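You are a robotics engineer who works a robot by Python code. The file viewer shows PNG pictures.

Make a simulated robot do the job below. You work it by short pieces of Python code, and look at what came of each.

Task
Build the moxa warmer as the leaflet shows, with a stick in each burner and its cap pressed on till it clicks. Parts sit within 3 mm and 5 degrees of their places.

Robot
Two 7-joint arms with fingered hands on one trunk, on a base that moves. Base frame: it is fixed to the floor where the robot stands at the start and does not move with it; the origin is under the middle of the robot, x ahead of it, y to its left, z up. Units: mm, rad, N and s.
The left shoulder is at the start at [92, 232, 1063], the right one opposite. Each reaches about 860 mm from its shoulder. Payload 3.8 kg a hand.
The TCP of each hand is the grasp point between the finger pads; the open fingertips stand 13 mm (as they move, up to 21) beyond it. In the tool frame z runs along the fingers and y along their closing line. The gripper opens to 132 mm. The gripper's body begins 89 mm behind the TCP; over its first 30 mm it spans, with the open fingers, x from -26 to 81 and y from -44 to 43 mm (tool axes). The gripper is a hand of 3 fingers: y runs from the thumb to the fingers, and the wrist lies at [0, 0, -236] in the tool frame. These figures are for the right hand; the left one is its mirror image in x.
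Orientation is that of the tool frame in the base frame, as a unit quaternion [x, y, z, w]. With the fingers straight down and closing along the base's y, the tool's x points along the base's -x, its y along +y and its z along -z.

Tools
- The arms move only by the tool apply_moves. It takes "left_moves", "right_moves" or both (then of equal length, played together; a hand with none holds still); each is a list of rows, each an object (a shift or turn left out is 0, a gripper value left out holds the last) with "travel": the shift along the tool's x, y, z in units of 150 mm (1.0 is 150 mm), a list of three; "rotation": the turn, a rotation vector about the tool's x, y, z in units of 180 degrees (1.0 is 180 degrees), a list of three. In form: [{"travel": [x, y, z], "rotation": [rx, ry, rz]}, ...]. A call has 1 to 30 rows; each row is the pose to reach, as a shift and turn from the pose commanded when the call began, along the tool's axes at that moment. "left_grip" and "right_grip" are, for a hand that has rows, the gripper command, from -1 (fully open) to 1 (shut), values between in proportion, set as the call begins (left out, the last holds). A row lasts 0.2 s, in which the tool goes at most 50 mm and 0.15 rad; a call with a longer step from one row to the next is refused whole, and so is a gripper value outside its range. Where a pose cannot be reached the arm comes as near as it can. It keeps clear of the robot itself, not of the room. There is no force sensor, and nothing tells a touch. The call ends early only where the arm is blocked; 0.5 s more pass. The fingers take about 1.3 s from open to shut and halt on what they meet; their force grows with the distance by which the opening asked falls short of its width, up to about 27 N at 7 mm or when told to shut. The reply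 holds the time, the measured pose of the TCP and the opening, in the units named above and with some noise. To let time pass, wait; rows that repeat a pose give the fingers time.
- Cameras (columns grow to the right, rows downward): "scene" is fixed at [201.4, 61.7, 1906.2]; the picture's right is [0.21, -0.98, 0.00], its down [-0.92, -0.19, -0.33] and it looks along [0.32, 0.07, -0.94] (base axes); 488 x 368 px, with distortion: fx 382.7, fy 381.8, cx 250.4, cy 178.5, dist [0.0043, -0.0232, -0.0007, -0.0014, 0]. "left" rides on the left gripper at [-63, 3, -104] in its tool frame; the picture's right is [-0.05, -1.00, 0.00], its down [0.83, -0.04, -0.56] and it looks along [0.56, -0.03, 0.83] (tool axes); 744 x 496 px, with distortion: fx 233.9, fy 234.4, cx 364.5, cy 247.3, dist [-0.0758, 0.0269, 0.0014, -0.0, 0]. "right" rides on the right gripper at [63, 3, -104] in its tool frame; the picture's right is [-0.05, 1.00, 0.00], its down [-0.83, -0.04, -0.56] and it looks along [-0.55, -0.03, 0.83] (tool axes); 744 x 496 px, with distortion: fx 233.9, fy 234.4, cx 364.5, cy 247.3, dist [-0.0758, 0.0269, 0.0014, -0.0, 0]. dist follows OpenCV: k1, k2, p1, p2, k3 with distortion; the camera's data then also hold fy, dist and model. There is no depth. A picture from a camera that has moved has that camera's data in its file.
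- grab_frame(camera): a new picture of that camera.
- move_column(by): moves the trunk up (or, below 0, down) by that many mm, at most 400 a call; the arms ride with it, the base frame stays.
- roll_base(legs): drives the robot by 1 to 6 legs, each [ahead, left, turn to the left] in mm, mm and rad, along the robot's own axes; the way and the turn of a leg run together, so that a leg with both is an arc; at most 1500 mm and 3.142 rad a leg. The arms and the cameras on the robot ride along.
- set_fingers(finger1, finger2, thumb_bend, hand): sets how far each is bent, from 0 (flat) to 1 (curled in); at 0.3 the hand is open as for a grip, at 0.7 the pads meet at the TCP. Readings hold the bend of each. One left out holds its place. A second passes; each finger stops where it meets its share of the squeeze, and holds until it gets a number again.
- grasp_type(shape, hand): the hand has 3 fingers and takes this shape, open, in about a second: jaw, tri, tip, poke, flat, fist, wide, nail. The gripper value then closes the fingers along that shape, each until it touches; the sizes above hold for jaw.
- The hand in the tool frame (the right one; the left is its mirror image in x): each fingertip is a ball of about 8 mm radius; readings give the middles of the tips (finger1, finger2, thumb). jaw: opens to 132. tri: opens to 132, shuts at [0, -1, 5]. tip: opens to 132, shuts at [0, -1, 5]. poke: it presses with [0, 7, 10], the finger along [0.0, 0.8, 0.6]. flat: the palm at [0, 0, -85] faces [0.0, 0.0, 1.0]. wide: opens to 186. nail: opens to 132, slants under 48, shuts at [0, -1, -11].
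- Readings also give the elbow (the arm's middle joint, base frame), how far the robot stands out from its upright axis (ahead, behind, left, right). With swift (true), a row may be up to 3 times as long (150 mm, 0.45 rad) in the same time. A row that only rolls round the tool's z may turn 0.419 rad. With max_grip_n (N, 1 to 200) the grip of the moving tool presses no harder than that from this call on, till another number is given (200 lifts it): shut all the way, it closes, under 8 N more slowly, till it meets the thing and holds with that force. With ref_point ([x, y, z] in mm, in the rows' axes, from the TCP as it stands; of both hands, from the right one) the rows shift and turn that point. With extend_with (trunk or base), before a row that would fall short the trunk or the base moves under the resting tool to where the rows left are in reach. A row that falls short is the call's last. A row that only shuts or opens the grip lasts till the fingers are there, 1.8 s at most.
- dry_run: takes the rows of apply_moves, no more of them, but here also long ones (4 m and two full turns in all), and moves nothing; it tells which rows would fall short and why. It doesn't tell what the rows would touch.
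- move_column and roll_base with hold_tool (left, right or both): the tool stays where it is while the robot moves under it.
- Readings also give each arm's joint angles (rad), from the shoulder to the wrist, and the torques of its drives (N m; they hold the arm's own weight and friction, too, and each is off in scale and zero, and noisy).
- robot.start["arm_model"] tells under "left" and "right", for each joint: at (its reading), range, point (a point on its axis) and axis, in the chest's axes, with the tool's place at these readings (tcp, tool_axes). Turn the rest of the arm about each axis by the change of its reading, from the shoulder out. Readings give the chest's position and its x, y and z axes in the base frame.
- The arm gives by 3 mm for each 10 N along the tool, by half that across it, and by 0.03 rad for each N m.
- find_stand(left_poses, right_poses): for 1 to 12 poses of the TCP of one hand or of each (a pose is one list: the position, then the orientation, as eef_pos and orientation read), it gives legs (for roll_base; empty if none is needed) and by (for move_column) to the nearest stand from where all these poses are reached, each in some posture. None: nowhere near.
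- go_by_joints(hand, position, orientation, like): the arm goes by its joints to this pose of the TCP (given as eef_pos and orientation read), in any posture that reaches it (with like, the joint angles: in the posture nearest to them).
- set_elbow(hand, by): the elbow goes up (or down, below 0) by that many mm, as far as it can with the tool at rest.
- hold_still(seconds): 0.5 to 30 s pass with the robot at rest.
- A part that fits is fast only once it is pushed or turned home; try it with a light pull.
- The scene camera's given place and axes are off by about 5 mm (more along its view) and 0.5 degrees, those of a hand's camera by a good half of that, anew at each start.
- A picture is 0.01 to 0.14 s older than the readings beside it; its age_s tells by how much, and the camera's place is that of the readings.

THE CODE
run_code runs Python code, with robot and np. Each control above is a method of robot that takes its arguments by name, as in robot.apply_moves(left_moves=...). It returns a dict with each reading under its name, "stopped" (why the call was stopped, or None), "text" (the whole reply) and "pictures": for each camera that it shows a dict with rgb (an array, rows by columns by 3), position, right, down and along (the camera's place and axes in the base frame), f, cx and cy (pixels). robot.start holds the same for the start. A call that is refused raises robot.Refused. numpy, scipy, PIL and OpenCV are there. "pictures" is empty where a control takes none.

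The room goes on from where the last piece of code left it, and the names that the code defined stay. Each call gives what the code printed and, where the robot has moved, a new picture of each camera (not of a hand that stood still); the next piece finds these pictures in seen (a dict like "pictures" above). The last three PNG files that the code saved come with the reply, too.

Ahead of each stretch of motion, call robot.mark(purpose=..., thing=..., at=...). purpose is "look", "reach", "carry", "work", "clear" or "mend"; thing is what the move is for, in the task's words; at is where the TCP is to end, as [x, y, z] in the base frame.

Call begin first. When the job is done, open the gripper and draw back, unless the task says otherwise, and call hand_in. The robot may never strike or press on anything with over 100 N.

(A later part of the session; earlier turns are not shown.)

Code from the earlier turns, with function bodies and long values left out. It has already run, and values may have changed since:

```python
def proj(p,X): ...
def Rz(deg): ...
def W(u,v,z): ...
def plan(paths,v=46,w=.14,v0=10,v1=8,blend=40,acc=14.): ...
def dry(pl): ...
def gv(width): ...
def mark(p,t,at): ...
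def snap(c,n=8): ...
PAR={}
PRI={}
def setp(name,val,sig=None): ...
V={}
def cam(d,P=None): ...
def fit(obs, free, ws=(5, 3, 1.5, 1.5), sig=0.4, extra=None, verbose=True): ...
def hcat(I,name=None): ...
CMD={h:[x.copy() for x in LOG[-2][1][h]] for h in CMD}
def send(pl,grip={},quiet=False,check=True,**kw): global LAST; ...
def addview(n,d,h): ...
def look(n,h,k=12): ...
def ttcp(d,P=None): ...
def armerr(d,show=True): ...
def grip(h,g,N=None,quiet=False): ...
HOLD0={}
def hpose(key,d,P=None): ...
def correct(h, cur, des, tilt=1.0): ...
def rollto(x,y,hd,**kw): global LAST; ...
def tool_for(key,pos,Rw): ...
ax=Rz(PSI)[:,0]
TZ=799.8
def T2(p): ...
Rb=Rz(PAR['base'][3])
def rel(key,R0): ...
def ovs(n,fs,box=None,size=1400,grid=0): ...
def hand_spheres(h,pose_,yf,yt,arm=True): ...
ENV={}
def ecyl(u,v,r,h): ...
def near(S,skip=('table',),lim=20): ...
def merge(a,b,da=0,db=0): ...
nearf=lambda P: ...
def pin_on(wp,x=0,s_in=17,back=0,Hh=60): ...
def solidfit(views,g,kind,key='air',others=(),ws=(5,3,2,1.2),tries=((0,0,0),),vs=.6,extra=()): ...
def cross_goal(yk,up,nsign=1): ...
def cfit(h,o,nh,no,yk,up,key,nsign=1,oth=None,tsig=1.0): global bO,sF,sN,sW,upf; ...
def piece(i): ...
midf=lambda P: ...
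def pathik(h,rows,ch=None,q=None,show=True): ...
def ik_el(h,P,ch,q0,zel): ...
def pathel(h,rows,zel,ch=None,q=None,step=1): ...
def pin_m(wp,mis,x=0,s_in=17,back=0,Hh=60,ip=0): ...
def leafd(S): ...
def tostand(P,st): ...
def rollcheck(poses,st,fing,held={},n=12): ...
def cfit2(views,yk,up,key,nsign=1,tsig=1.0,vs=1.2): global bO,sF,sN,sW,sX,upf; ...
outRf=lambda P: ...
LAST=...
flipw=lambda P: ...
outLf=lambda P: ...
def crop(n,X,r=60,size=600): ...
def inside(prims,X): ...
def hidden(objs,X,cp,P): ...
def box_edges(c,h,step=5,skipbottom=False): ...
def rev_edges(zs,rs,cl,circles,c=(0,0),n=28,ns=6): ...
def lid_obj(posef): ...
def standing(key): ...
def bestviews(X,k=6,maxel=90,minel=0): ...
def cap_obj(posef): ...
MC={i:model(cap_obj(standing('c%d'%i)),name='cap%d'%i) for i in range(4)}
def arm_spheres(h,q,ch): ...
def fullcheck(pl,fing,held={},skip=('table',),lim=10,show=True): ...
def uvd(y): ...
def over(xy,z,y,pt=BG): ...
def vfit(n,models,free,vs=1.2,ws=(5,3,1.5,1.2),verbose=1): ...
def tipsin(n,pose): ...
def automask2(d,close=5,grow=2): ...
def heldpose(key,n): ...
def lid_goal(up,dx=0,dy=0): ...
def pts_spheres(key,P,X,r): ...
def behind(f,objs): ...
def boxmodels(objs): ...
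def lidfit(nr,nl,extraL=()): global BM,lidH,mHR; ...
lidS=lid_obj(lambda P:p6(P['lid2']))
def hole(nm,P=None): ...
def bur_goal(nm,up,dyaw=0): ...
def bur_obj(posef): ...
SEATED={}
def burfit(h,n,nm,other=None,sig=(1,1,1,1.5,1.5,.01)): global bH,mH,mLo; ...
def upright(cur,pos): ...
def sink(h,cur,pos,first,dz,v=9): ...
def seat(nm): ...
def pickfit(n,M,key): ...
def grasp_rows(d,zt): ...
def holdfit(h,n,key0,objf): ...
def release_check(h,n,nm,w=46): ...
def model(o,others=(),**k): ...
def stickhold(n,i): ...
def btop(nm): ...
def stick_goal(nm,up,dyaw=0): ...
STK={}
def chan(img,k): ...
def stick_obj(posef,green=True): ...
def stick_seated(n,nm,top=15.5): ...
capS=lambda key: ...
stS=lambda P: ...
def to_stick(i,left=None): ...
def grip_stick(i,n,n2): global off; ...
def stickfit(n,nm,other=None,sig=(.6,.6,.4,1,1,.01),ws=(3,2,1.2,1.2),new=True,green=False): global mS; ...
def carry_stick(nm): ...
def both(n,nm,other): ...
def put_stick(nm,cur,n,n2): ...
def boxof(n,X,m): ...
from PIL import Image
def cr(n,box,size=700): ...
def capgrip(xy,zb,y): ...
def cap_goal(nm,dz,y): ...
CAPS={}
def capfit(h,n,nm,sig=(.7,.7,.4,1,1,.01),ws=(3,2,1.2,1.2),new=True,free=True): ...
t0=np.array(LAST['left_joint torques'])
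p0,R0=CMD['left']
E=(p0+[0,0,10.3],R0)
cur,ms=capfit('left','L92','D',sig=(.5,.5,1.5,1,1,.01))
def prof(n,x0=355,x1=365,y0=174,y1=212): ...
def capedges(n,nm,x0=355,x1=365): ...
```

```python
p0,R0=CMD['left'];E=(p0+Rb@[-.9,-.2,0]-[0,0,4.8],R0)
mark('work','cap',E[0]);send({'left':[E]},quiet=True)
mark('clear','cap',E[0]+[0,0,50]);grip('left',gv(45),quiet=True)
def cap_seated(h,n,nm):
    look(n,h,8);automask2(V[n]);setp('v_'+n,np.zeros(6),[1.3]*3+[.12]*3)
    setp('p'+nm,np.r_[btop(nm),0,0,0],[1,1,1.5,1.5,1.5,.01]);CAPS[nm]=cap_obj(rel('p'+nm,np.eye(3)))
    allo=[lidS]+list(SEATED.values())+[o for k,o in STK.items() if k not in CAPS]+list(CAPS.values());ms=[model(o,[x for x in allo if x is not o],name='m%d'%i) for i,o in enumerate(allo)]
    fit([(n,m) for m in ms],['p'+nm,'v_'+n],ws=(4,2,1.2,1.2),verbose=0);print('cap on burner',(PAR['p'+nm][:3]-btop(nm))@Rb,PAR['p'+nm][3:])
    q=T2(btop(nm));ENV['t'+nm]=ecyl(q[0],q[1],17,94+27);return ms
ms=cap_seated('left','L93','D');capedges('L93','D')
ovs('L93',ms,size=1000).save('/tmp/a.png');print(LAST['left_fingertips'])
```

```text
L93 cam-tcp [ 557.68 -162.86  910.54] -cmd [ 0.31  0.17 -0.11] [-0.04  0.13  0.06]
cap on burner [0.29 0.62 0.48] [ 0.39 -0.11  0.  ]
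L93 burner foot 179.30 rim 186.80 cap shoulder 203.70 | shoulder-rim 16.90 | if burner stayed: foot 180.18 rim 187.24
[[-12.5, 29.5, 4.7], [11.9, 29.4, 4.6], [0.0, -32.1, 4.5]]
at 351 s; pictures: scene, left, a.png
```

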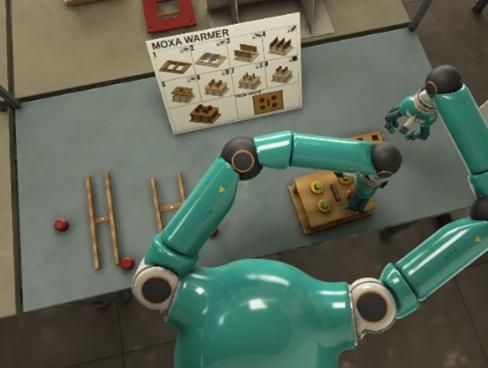

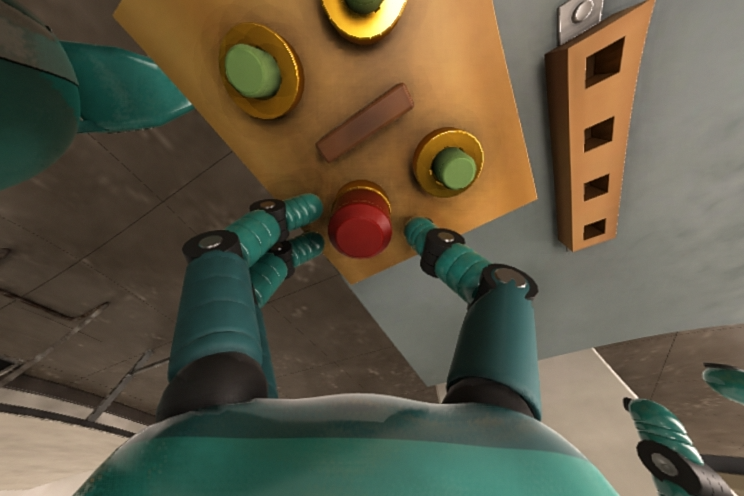

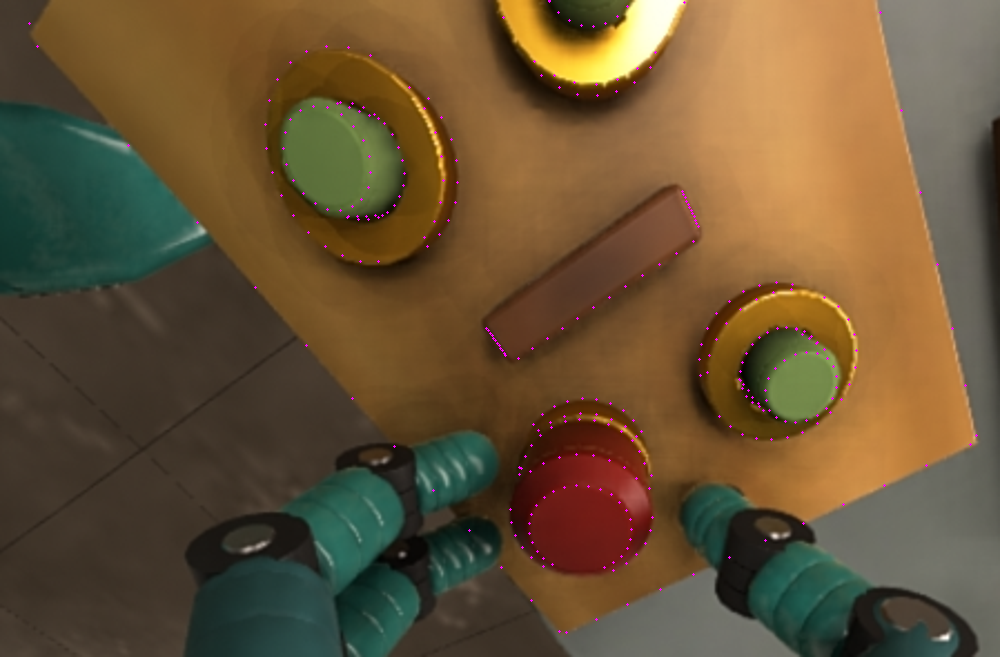

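```python
ST1=(70,-180,8)
pl_,Rl=CMD['left'];LU=(pl_+[0,0,62],Rl)
print(rollcheck({'left':LU,'right':CMD['right']},ST1,{'left':(30,-32),'right':(21,-22)}))
print('elbows uv',T2(LAST['left_elbow']),T2(LAST['right_elbow']))
X,Y,Hh=LAST['robot x, y, heading']
def ride(p,st): 
    D=Rz(st[2]+25-np.degrees(Hh));return W(st[0],st[1],0)+D@(np.array(p)-[X,Y,0])
print('after roll: elbowR',T2(ride(LAST['right_elbow'],ST1)),'handR',T2(ride(CMD['right'][0],ST1)),'handL',T2(ride(LU[0],ST1)),'elbowL',T2(ride(LAST['left_elbow'],ST1)))
d=snap('scene',6);addview('S3',d,'scene');im=Image.fromarray(np.clip(d['rgb'],0,255).astype(np.uint8)).resize((1464,1104),Image.BICUBIC)
from PIL import ImageDraw
dr=ImageDraw.Draw(im);c=cam(V['S3'],PAR)
for p,t in[(ride(LAST['right_elbow'],ST1),'eR'),(ride(CMD['right'][0],ST1),'hR'),(ride(LU[0],ST1),'hL'),(W(353,-700,TZ),'353,-700'),(W(353,-600,TZ),'353,-600'),(W(70,-180,0),'base'),(W(70,-500,0),'70,-500,0')]:
    u=proj(c,np.array([p]))[0]*3;dr.ellipse([u[0]-4,u[1]-4,u[0]+4,u[1]+4],fill='yellow');dr.text((u[0]+6,u[1]),t,fill='yellow')
im.save('/tmp/a.png')
```

```text
{'ltD': 39.4, 'umax': 154}
elbows uv [ 510.14  -89.81 1151.6 ] [ 278.85 -581.31 1117.3 ]
after roll: elbowR [ 434.35 -595.83 1117.3 ] handR [ 667.22 -424.48  964.8 ] handL [ 479.79 -347.01  972.65] elbowL [ 406.59  -53.33 1151.6 ]
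at 351 s; pictures: a.png
```

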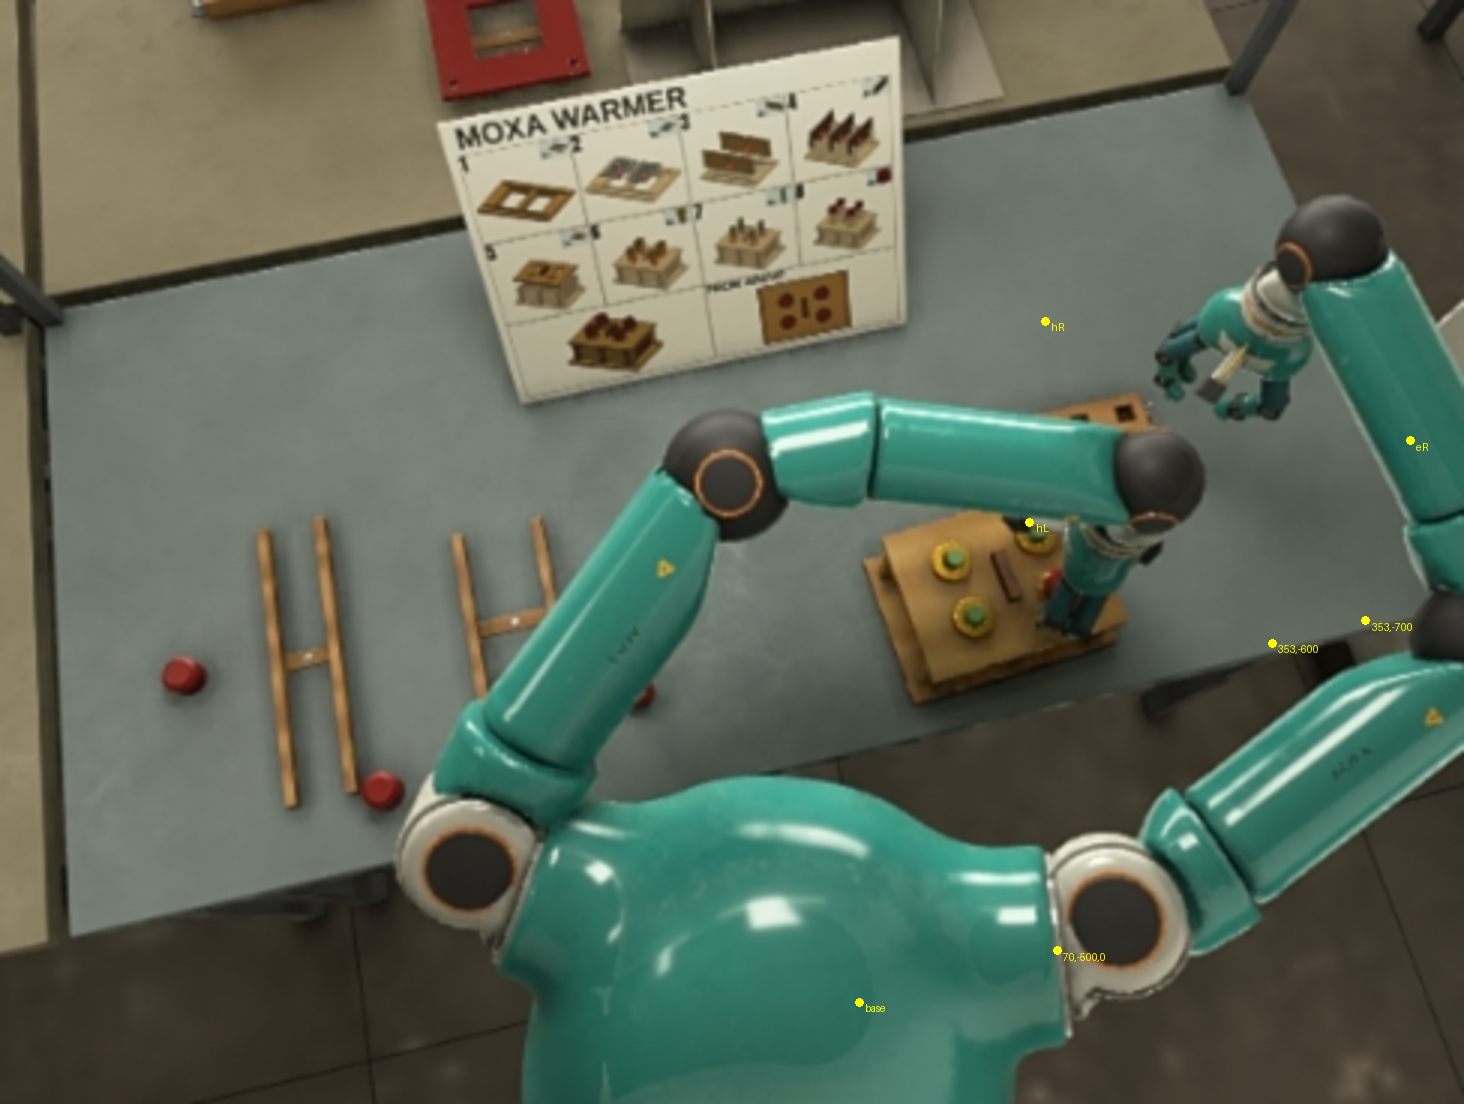

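```python
pl=plan({'left':[LU]},v=30,v0=10,v1=10)
mark('clear','cap',LU[0]);send(pl,quiet=True)
mark('reach','cap',capgrip(PAR['c3'],TZ,80)[0])
xy=W(ST1[0],ST1[1],0);rollto(xy[0],xy[1],25+ST1[2])
X,Y,Hh=LAST['robot x, y, heading'];print(T2([X,Y,0]),np.degrees(Hh)-25,T2(CMD['left'][0]),T2(CMD['right'][0]))
print({k:ENV[k] for k in['r1a','r1b','r2a','r2b','cap3','cap2','cap0']})
for y in(39,59,70,80,90,100):print(y,near(hand_spheres('left',capgrip(PAR['c3'],TZ,y),30,-32),('table','cap3'),25))
```

```text
None [138.2, -136.9, 0.576] [610.0, 286.0, 310.0, 532.0]
sync left [ 581.88 -112.92  973.61] vs CMD [24.51 50.12  0.97] [-0.07  0.18 28.15] vs meas [ 0.28  0.38 -0.99] res 1.078870335748661
sync right [ 784.38 -104.57  964.52] vs CMD [ 44.1  146.06  -0.28] [ 0.24 -0.11 28.13] vs meas [-0.72 -0.07  0.22] res 1.0067720881678497
[  67.4  -182.48    0.  ] 8.002368999535413 [ 479.64 -348.25  973.61] [ 666.7  -426.27  964.52]
{'r1a': ('b', 555, 349, 0, 141.0, 6.5, 16, 0), 'r1b': ('b', 555, 294, 0, 141.0, 6.5, 16, 0), 'r2a': ('b', 545, 163, 0, 101.0, 6.5, 16, 0), 'r2b': ('b', 545, 83, 0, 101.0, 6.5, 16, 0), 'cap3': ('c', np.float64(410.58459890001853), np.float64(266.90267080688386), 16.7, 26), 'cap2': ('c', np.float64(562.8007069260169), np.float64(438.779548297555), 16.7, 26), 'cap0': ('c', np.float64(450.96891304315795), np.float64(19.8335202079046), 16.7, 26)}
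39 {'r1b': 3.3}
59 {'r1b': 12.7}
70 {'r1b': 17.1}
80 {'r1b': 17.6}
90 {'r1b': 11.6}
100 {'r1b': 5.5}
at 354 s; pictures: scene, right, left
```

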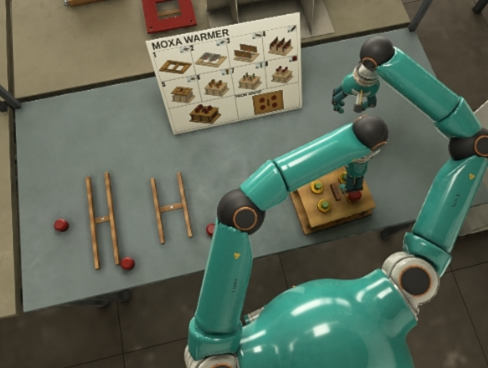

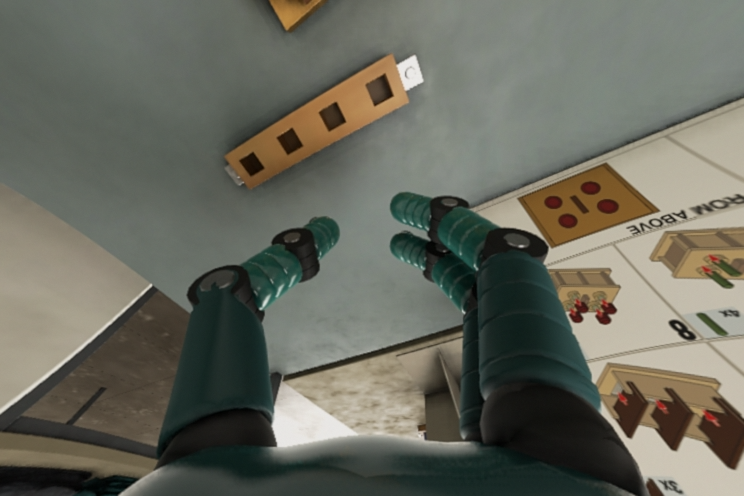

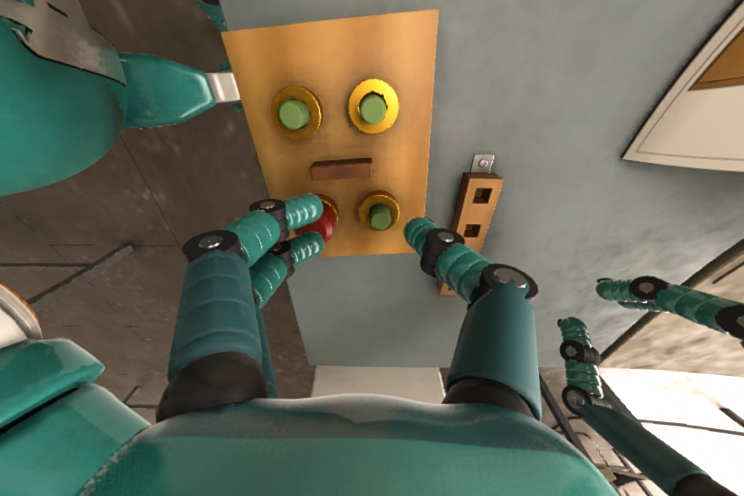

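```python
d=snap('scene',10);addview('S4',d,'scene')
ims=[ovs('S4',[MC[i]],box=boxof('S4',np.r_[PAR['c%d'%i][:2],TZ+13],14),size=400) for i in(0,2,3)];hcat(ims).save('/tmp/a.png')
print([ (PAR['c%d'%i],PRI['c%d'%i][1]) for i in(0,2,3)])
GL=capgrip(PAR['c3'],TZ,75);GR=capgrip(PAR['c0'],TZ,-32)
up=lambda P,z:(P[0]+[0,0,z],P[1])
pl_,Rl=CMD['left'];pr,Rr=CMD['right']
a=plan({'left':[(W(470,-170,TZ+165),uvd(84)),up(GL,75),up(GL,28),GL]},v=44,v0=10,v1=3,blend=[60,45,12],acc=11)
b=plan({'right':[(W(590,-230,TZ+160),uvd(-26)),up(GR,75),up(GR,28),GR]},v=40,v0=8,v1=3,blend=[60,45,12],acc=11)
print(len(a['left']),len(b['right']))
pl=merge(a,b,0,4)
mh,ma,env=fullcheck(pl,{'left':(30,-32),'right':(30,-32)},skip=('table',),lim=20);r=dry(pl)
```

```text
[(array([400.33, 208.56]), array([4., 4.])), (array([324.63, 635.52]), array([4., 4.])), (array([259.32, 415.42]), array([4., 4.]))]
19 17
21 rows; hands 78.8 0 arms 85.5 0 margins {'left': 0.29, 'right': 0.28} elbow z {'left': 1101, 'right': 1089} {'l:cap3': (5.2, 17), 'l:r1b': (18.8, 18), 'r:cap0': (5.2, 19), 'r:r2b': (12.9, 20)}
21 rows: every row is in reach
left fingertips at the last pose, as now bent (base frame): [[230.0, 423.0, 814.0], [234.0, 399.0, 814.0], [293.0, 421.0, 815.0]]
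right fingertips at the last pose, as now bent (base frame): [[391.0, 228.0, 814.0], [415.0, 225.0, 814.0], [397.0, 184.0, 816.0]]
at 354 s; pictures: scene, a.png
```

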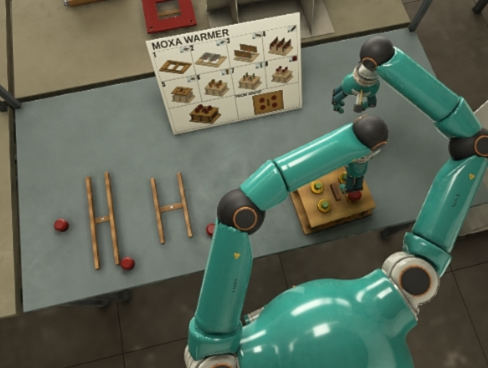

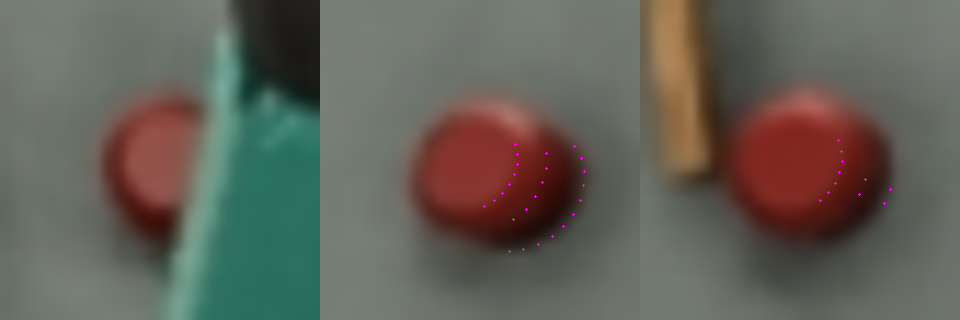

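```python
a=plan({'left':[(W(470,-170,TZ+165),uvd(84)),up(GL,75),up(GL,30)]},v=44,v0=10,v1=6,blend=[60,35],acc=11)
b=plan({'right':[(W(590,-230,TZ+160),uvd(-26)),up(GR,75),up(GR,30)]},v=40,v0=8,v1=6,blend=[60,35],acc=11)
pl=merge(a,b,0,3)
mh,ma,env=fullcheck(pl,{'left':(30,-32),'right':(30,-32)},skip=('table',),lim=20);assert mh>50 and ma>50
mark('reach','cap',GL[0]);send(pl,grip={'right':gv(45)},quiet=True)
def capM(i): return model(cap_obj(standing('c%d'%i)),name='cap')
def cappick(h,n,i):
    look(n,h,6);automask2(V[n]);k='c%d'%i;old=PAR[k].copy();setp(k,PAR[k],2.);setp('v_'+n,np.zeros(6),[.8,.8,.8,.1,.1,.1]);M=capM(i)
    fit([(n,M)],[k,'v_'+n],ws=(6,3,1.5,1.2));print('cap moved by',PAR[k]-old);e,_=armerr(V[n]);return e,M
eL,ML=cappick('left','L94',3);eR,MR=cappick('right','R124',0)
hcat([ovs('L94',[ML],box=boxof('L94',np.r_[PAR['c3'],TZ+13],70),size=700),ovs('R124',[MR],box=boxof('R124',np.r_[PAR['c0'],TZ+13],70),size=700)]).save('/tmp/a.png')
```

```text
19 rows; hands 78.9 0 arms 85.6 0 margins {'left': 0.29, 'right': 0.28} elbow z {'left': 1103, 'right': 1106} {'l:cap3': (14.2, 17), 'r:cap0': (14.2, 18)}
L94 cam-tcp [262.67 417.81 848.91] -cmd [0.8  1.94 0.21] [ 0.03 -0.11  0.26]
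L94/cap n=59/108 med=0.29
  c3 [260.56 416.69] +- [0.79 0.81]
cap moved by [1.24 1.28]
L94 true [262.47 417.58 848.94] err [0.59 1.71 0.24] [ 0.02 -0.11  0.25]
R124 cam-tcp [401.04 206.01 849.36] -cmd [1.03 0.03 0.66] [ 0.01 -0.21 -0.21]
R124/cap n=61/108 med=0.36
  c0 [401.19 208.47] +- [0.8  0.78]
cap moved by [ 0.86 -0.09]
R124 true [400.93 206.02 849.49] err [0.92 0.04 0.79] [ 0.   -0.23 -0.21]
at 358 s; pictures: scene, right, left, a.png
```

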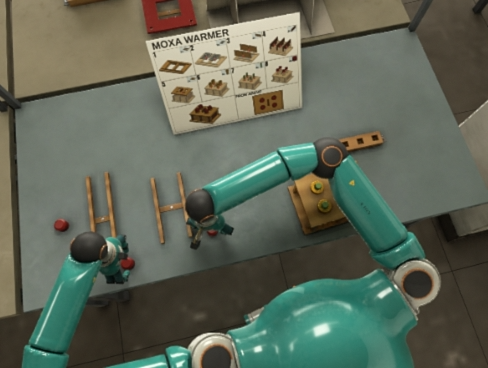

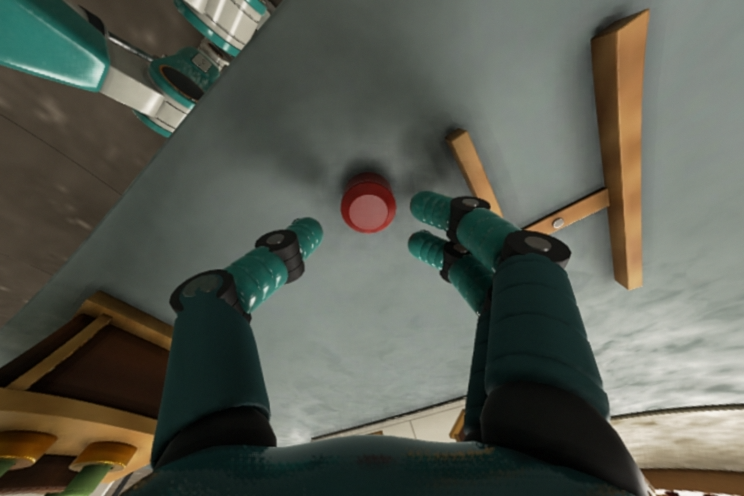

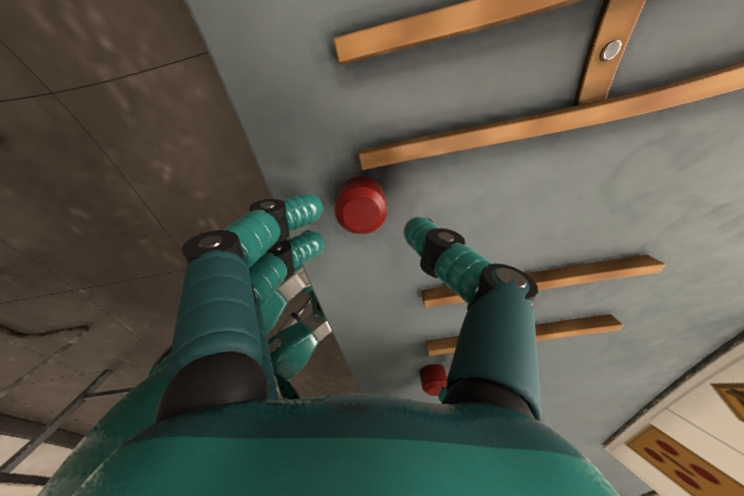

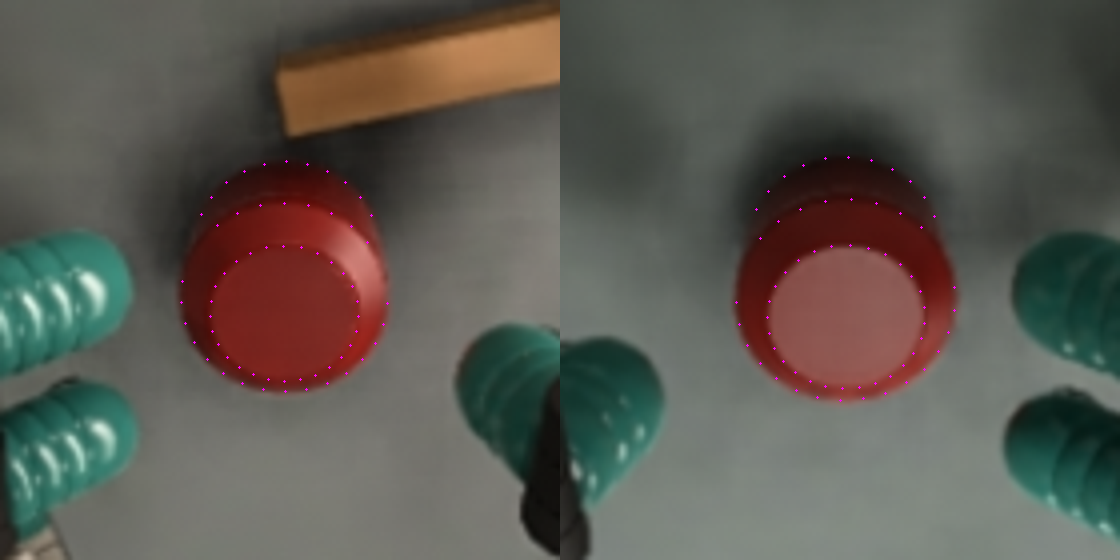

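```python
GL=capgrip(PAR['c3'],TZ,75);GL=(GL[0]-eL,GL[1]);GR=capgrip(PAR['c0'],TZ,-32);GR=(GR[0]-eR,GR[1])
pl=plan({'left':[GL],'right':[GR]},v=16,v0=8,v1=4)
mark('reach','cap',GL[0]);send(pl,quiet=True)
grip({'left':1,'right':1},None,N=20,quiet=True)
print(LAST['left_fingertips'],LAST['right_fingertips'])
def caphold(h,n):
    key='hL' if h=='left' else 'hR';look(n,h,8);automask2(V[n]);setp('v_'+n,np.zeros(6),.01)
    tp,tR=ttcp(V[n]);HOLD0[key]=tR.T;setp(key,np.r_[0,2.8,(tp[2]-TZ),0,0,0],[1.2,1.2,.6,1.5,1.5,.01])
    m=model(cap_obj(heldpose(key,n)),name='held');fit([(n,m)],[key],ws=(4,2,1.2,1.2));print(tipsin(n,hpose(key,V[n])).ravel());return m
mL=caphold('left','L95');mR=caphold('right','R125')
hcat([ovs('L95',[mL],box=(310,170,410,270),size=700),ovs('R125',[mR],box=(320,170,420,270),size=700)]).save('/tmp/a.png')
```

```text
[[-12.3, 20.8, 4.6], [12.3, 21.7, 5.3], [0.1, -19.0, 3.8]] [[12.1, 20.6, 5.1], [-12.8, 20.1, 4.7], [0.4, -20.9, 2.3]]
L95 cam-tcp [262.21 416.63 818.51] -cmd [-0.31  1.2   0.06] [ 0.21 -0.1   0.22]
L95/held n=44/108 med=0.27
  hL [-0.17  2.74 18.52 -0.   -1.34 -0.  ] +- [0.31 0.3  0.44 0.61 0.73 0.01]
[-19.62   8.68  14.39 -16.16 -15.69  13.52  21.76   3.54  14.27]
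R125 cam-tcp [400.1  204.75 818.8 ] -cmd [ 0.14 -1.1   0.89] [-0.03 -0.25 -0.2 ]
R125/held n=42/108 med=0.14
  hR [-0.47  1.99 18.92 -0.39  0.61  0.  ] +- [0.32 0.36 0.45 0.82 0.57 0.01]
[-10.35  19.95  13.79  14.29  16.33  14.54  -3.98 -22.7   16.42]
at 361 s; pictures: scene, right, left, a.png
```

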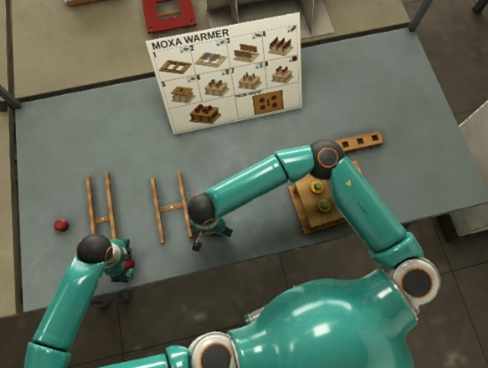

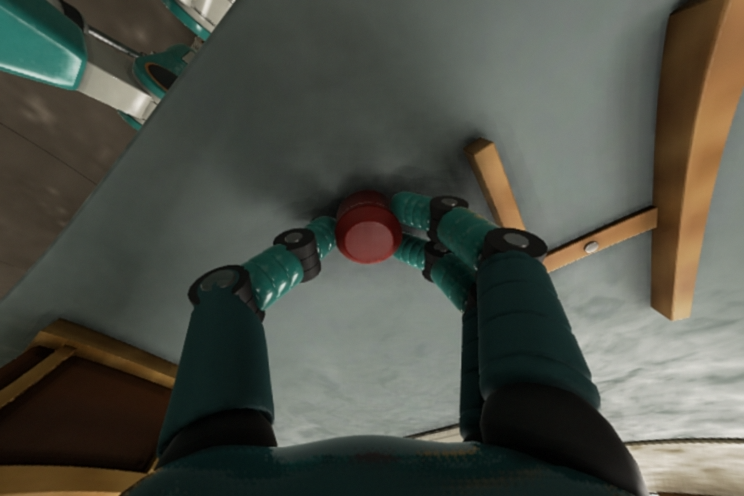

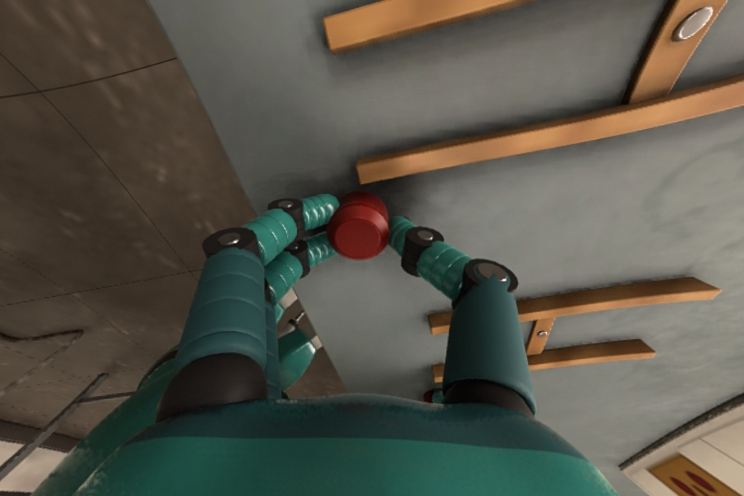

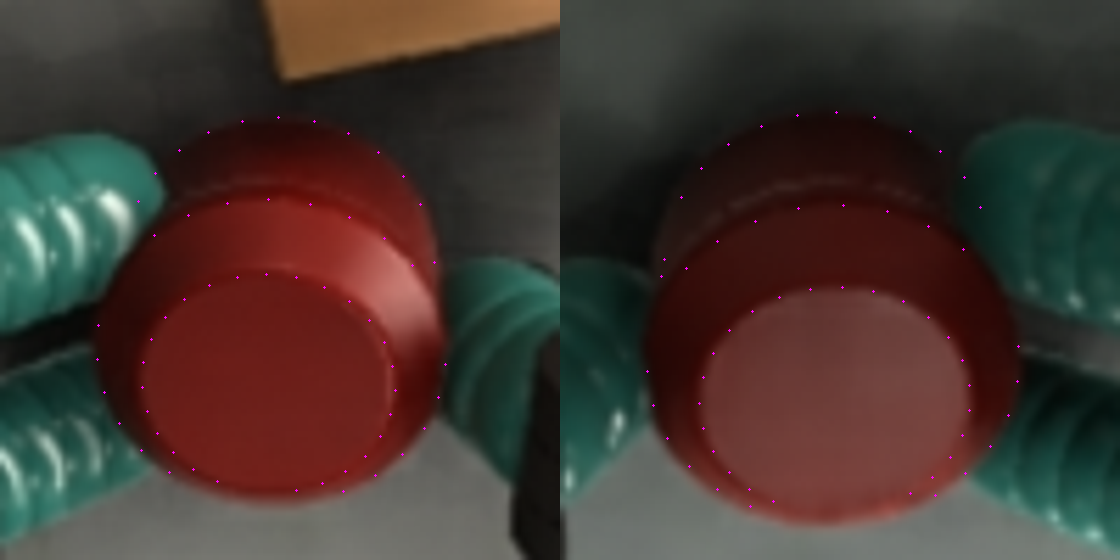

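```python
ENV.pop('cap0',None);ENV.pop('cap3',None);PY={'left':75,'right':-32};KEY={'left':'hL','right':'hR'}
def cap_tool(h,nm,dz,y): return tool_for(KEY[h],btop(nm)+[0,0,dz],Rz(y-PY[h]))
for y in(-71,-61,-51,-41,-31):print(y,near(hand_spheres('right',cap_tool('right','C',-1.5,y),30,-32),('table','tC','sC'),25))
for y in(19,29,39,49,59,69):print(y,'A',near(hand_spheres('left',cap_tool('left','A',-1.5,y),30,-32),('table','tA','sA'),25),'B',near(hand_spheres('left',cap_tool('left','B',-1.5,y),30,-32),('table','tB','sB'),25))
H=cap_tool('right','C',21.3,-51);pr,Rr=CMD['right'];pl_,Rl=CMD['left']
a=plan({'right':[(pr+[0,0,70],Rr),(np.r_[W(470,-190,0)[:2],H[0][2]+34],uvd(-42)),up(H,27),H]},v=40,v0=8,v1=4,blend=[45,50,20],acc=11)
LW=(W(545,-70,TZ+150),uvd(50))
b=plan({'left':[(pl_+[0,0,75],Rl),LW]},v=36,v0=8,v1=5,blend=[45],acc=11)
print(len(a['right']),len(b['left']));pl=merge(a,b,0,2)
mh,ma,env=fullcheck(pl,{'left':(22,-21),'right':(21,-21)},{'left':capS('hL'),'right':capS('hR')},skip=('table',),lim=15);r=dry(pl)
```

```text
-71 {'tD': -7.4, 'sD': 5.7, 'lid': 16.2, 'handle': 24.7}
-61 {'tD': -2.0, 'sD': 7.8, 'lid': 16.2, 'handle': 19.7}
-51 {'tD': 4.4, 'sD': 11.4, 'handle': 14.6, 'lid': 16.2}
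-41 {'handle': 9.6, 'tD': 11.2, 'sD': 16.0, 'lid': 16.2}
-31 {'handle': 4.9, 'lid': 16.2, 'tD': 18.1, 'sD': 21.2}
19 A {'handle': 5.0, 'lid': 15.4, 'sB': 20.6} B {'handle': -2.2, 'tD': 15.2, 'lid': 15.4}
29 A {'handle': 10.6, 'lid': 15.4, 'sB': 16.2, 'tB': 21.5} B {'handle': -1.2, 'lid': 15.4, 'tD': 19.9}
39 A {'sB': 12.3, 'lid': 15.4, 'tB': 15.9, 'handle': 16.3} B {'handle': 0.8, 'lid': 15.4, 'sA': 21.8}
49 A {'sB': 9.4, 'tB': 10.9, 'lid': 15.4, 'handle': 21.9} B {'handle': 4.0, 'lid': 15.4, 'sA': 16.3, 'tA': 21.3}
59 A {'tB': 6.3, 'sB': 7.7, 'lid': 15.4} B {'handle': 8.2, 'sA': 11.3, 'tA': 14.8, 'lid': 15.4}
69 A {'tB': 3.6, 'sB': 7.1, 'lid': 15.4} B {'sA': 7.3, 'tA': 8.7, 'handle': 13.2, 'lid': 15.4}
15 15
17 rows; hands 145.3 0 arms 152.9 0 margins {'left': 0.36, 'right': 0.27} elbow z {'left': 1099, 'right': 1094} {'l:r1b': (11.2, 0), 'lheld:r1b': (2.2, 0), 'rheld:tC': (-1.6, 14), 'r:tD': (14.5, 14), 'r:tC': (14.7, 14)}
17 rows: every row is in reach
left fingertips at the last pose, as now bent (base frame): [[506.0, 184.0, 945.0], [500.0, 161.0, 945.0], [542.0, 162.0, 946.0]]
right fingertips at the last pose, as now bent (base frame): [[601.0, -111.0, 929.0], [622.0, -122.0, 930.0], [593.0, -154.0, 931.0]]
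at 361 s; pictures: scene
```

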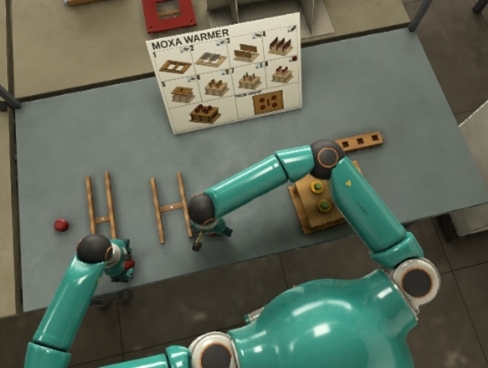

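```python
H=cap_tool('right','C',21.3,-42)
a=plan({'right':[(pr+[0,0,70],Rr),(np.r_[W(470,-190,0)[:2],H[0][2]+34],uvd(-38)),up(H,27),H]},v=40,v0=8,v1=4,blend=[45,50,20],acc=11)
LW=(W(540,-90,TZ+172),uvd(58))
b=plan({'left':[(pl_+[0,0,75],Rl),LW]},v=38,v0=8,v1=5,blend=[45],acc=11);pl=merge(a,b,0,1)
mh,ma,env=fullcheck(pl,{'left':(22,-21),'right':(21,-21)},{'left':capS('hL'),'right':capS('hR')},skip=('table',),lim=15);assert mh>60 and ma>60
for P in pl['left']:
    if P[0][2]-pl_[2]<22:assert np.linalg.norm((P[0]-pl_)[:2])<.5
mark('carry','cap',H[0]);send(pl,quiet=True)
h0=PAR['hR'].copy();cur,ms=capfit('right','R126','C')
hcat([ovs('R126',ms,size=900),ovs('R126',ms,box=boxof('R126',btop('C')+[0,0,22],55),size=900)]).save('/tmp/a.png')
```

```text
16 rows; hands 145.3 0 arms 152.9 0 margins {'left': 0.35, 'right': 0.27} elbow z {'left': 1099, 'right': 1094} {'l:r1b': (11.2, 0), 'lheld:r1b': (2.2, 0), 'rheld:tC': (-1.6, 14), 'r:tC': (14.7, 14)}
R126 cam-tcp [ 602.36 -135.46  933.22] -cmd [-0.33 -0.42 -0.85] [-0.38  0.11  0.2 ]
R126/m0 n=41/108 med=0.41; R126/m1 n=62/288 med=0.64; R126/m2 n=22/136 med=0.28; R126/m3 n=15/136 med=0.62; R126/m4 n=14/136 med=0.33; R126/m5 n=38/136 med=0.75; R126/m6 n=1/68 med=0.76; R126/m7 n=22/68 med=0.35; R126/m8 n=0/68 med=0.00; R126/m9 n=61/108 med=0.50
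  hR [-0.35  2.14 18.71 -1.08  0.97  0.  ] +- [0.31 0.29 0.34 0.68 0.6  0.01]
cap-burner [-0.34 -0.76 21.08] tilt [0.93 0.54]
R126 true [ 602.86 -135.95  933.66] err [ 0.18 -0.92 -0.42] [-0.3   0.08  0.11]
tips over cap bottom [14.65 14.61 15.91]
at 365 s; pictures: scene, right, left, a.png
```

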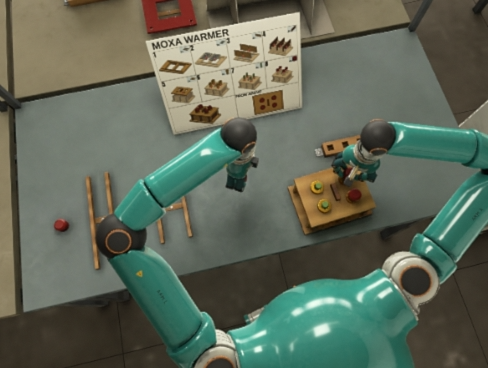

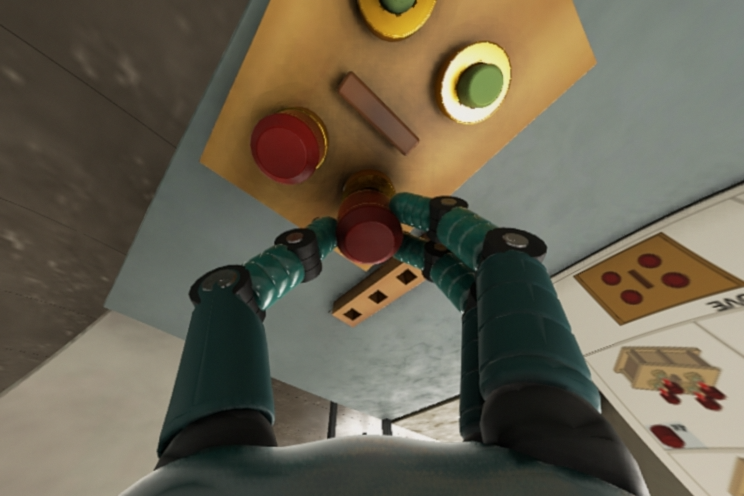

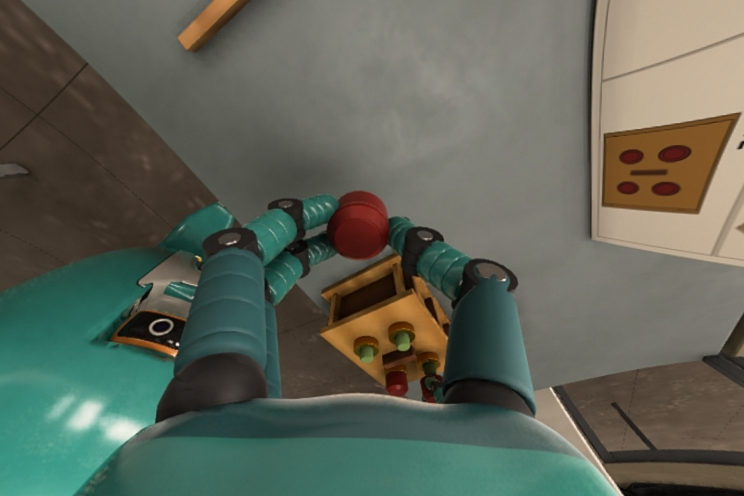

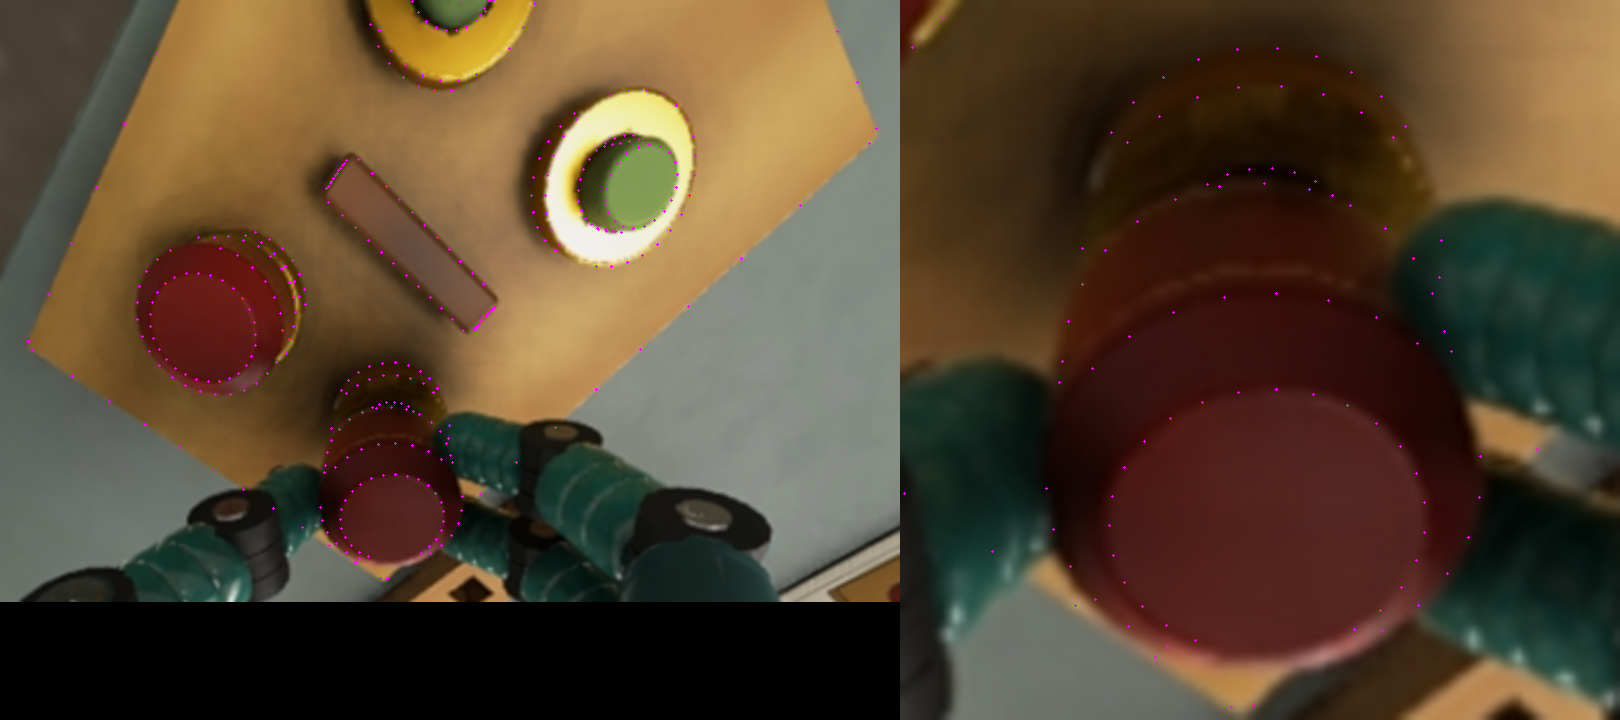

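```python
def cap_press(h,nm,cur,depth=8.):
    P=correct(h,cur,upright(cur,btop(nm)+[0,0,17]));print('shift',P[0]-CMD[h][0]);assert np.linalg.norm((P[0]-CMD[h][0])[:2])<5
    rows=[up(P,-z) for z in(0,6,12,17,20,17+depth-2.3,17+depth)]
    mark('work','cap',rows[-1][0]);send({h:rows},quiet=True);return up(P,-17)
PAR['hR']=PAR['hR']*.65+h0*.35;cur=hpose('hR',V['R126']);print((cur[0]-btop('C'))@Rb)
C0=cap_press('right','C',cur)
cur,ms=capfit('right','R127','C',sig=(.5,.5,1.5,1,1,.01));look('L96','left',12)
hcat([ovs('R127',ms,box=boxof('R127',btop('C')+[0,0,12],55),size=900),cr('L96',(385,335,455,405),720)]).save('/tmp/a.png')
```

```text
[-0.35 -0.83 21.01]
shift [-0.23  0.66 -4.03]
R127 cam-tcp [ 602.17 -135.16  911.46] -cmd [-0.29 -0.79  6.41] [0.4  0.04 0.21]
R127/m0 n=39/108 med=0.36; R127/m1 n=51/288 med=0.45; R127/m2 n=13/136 med=0.63; R127/m3 n=10/136 med=0.74; R127/m4 n=19/136 med=0.39; R127/m5 n=33/136 med=0.39; R127/m6 n=0/68 med=0.00; R127/m7 n=26/68 med=0.41; R127/m8 n=0/68 med=0.00; R127/m9 n=56/108 med=0.51
  hR [-0.41  1.9  16.99 -1.26  0.5   0.  ] +- [0.29 0.25 0.52 0.6  0.51 0.01]
cap-burner [0.14 0.53 0.09] tilt [-0.35 -0.08]
R127 true [ 602.58 -134.76  910.89] err [ 0.12 -0.39  5.84] [0.41 0.08 0.04]
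tips over cap bottom [13.67 12.82 13.35]
L96 cam-tcp [526.89 147.3  971.9 ] -cmd [-0.55  0.65  0.1 ] [ 0.   -0.13  0.12]
at 367 s; pictures: scene, right, a.png
```

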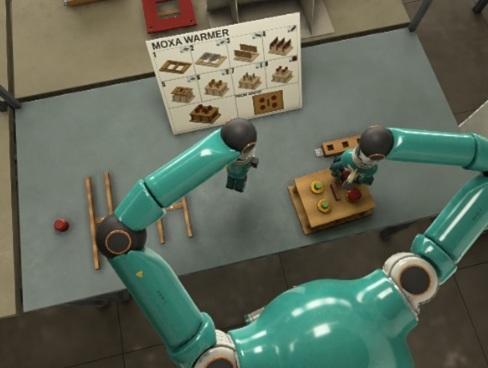

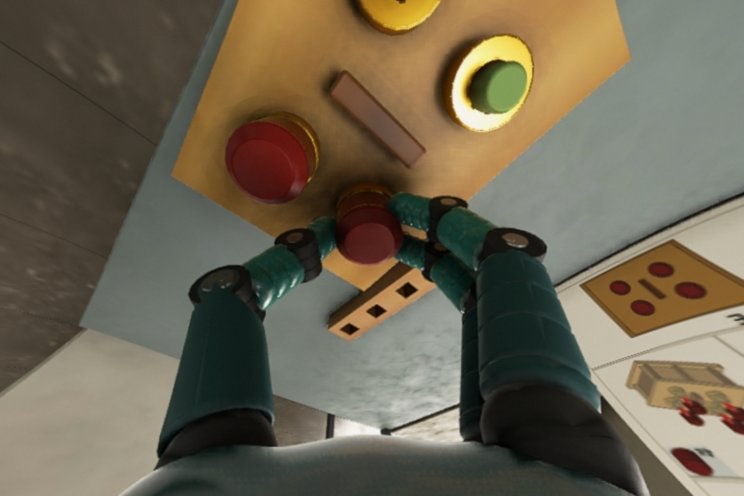

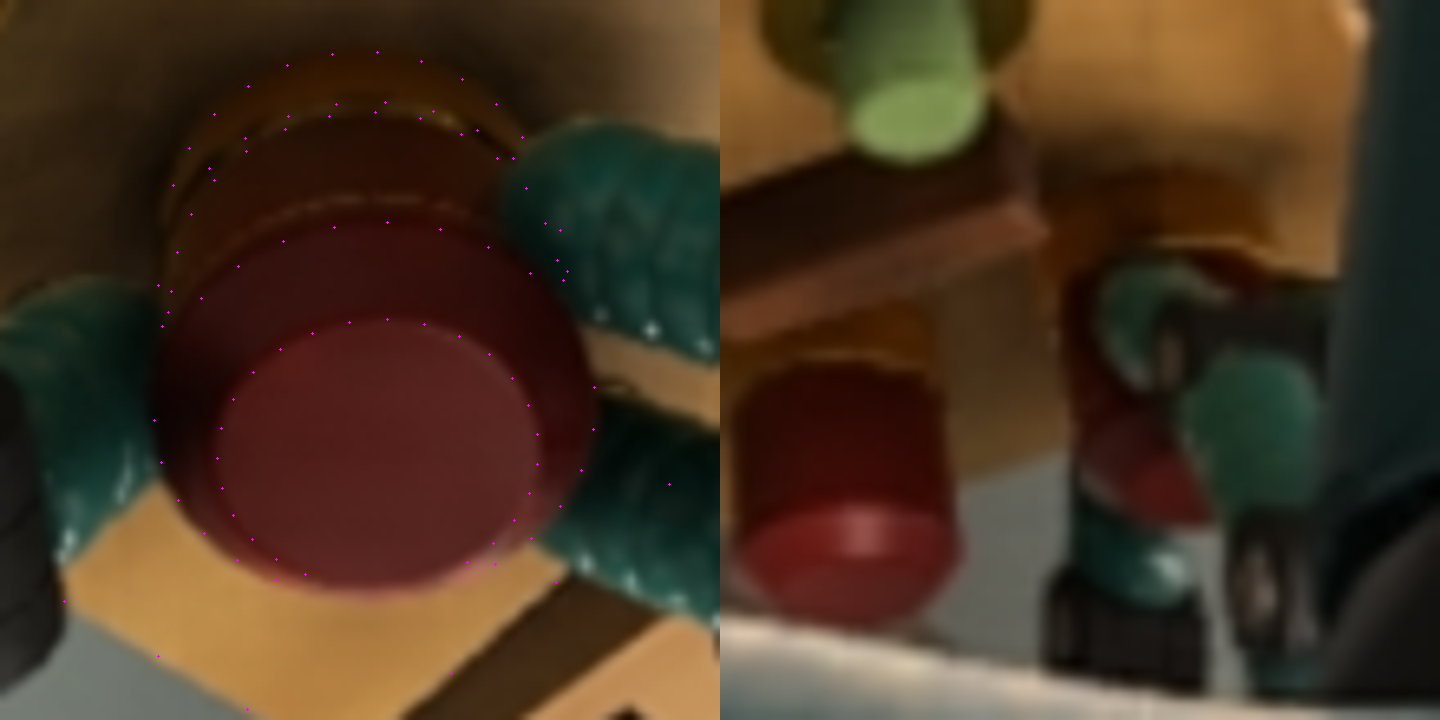

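```python
def cap_pull(h,e,dz=4.):
    p0,R0=CMD[h];E=(p0+[0,0,e+dz+.4],R0);mark('work','cap',E[0]);send({h:[(p0+[0,0,e],R0),E]},quiet=True)
cap_pull('right',6.0)
cur,ms=capfit('right','R128','C',sig=(.5,.5,1.5,1,1,.01));look('L97','left',12)
hcat([cr('R127',(315,175,425,285),700),cr('R128',(315,175,425,285),700)]).save('/tmp/a.png')
hcat([cr('L96',(385,335,455,405),700),cr('L97',(385,335,455,405),700)]).save('/tmp/b.png')
```

```text
R128 cam-tcp [ 602.51 -134.79  915.21] -cmd [ 0.05 -0.42 -0.23] [0.07 0.29 0.18]
R128/m0 n=42/108 med=0.31; R128/m1 n=53/288 med=0.52; R128/m2 n=13/136 med=0.30; R128/m3 n=15/136 med=0.86; R128/m4 n=17/136 med=0.21; R128/m5 n=39/136 med=0.44; R128/m6 n=0/68 med=0.00; R128/m7 n=25/68 med=0.66; R128/m8 n=0/68 med=0.00; R128/m9 n=56/108 med=0.64
  hR [-0.22  1.73 17.16 -1.91  0.11  0.  ] +- [0.32 0.23 0.49 0.57 0.52 0.01]
cap-burner [-0.3   0.35  4.06] tilt [0.09 0.81]
R128 true [ 602.57 -134.94  915.05] err [ 0.12 -0.57 -0.39] [0.13 0.3  0.06]
tips over cap bottom [12.14 13.09 13.29]
L97 cam-tcp [527.33 147.49 971.91] -cmd [-0.12  0.84  0.11] [-0.   -0.09  0.12]
at 367 s; pictures: scene, right, a.png, b.png
```

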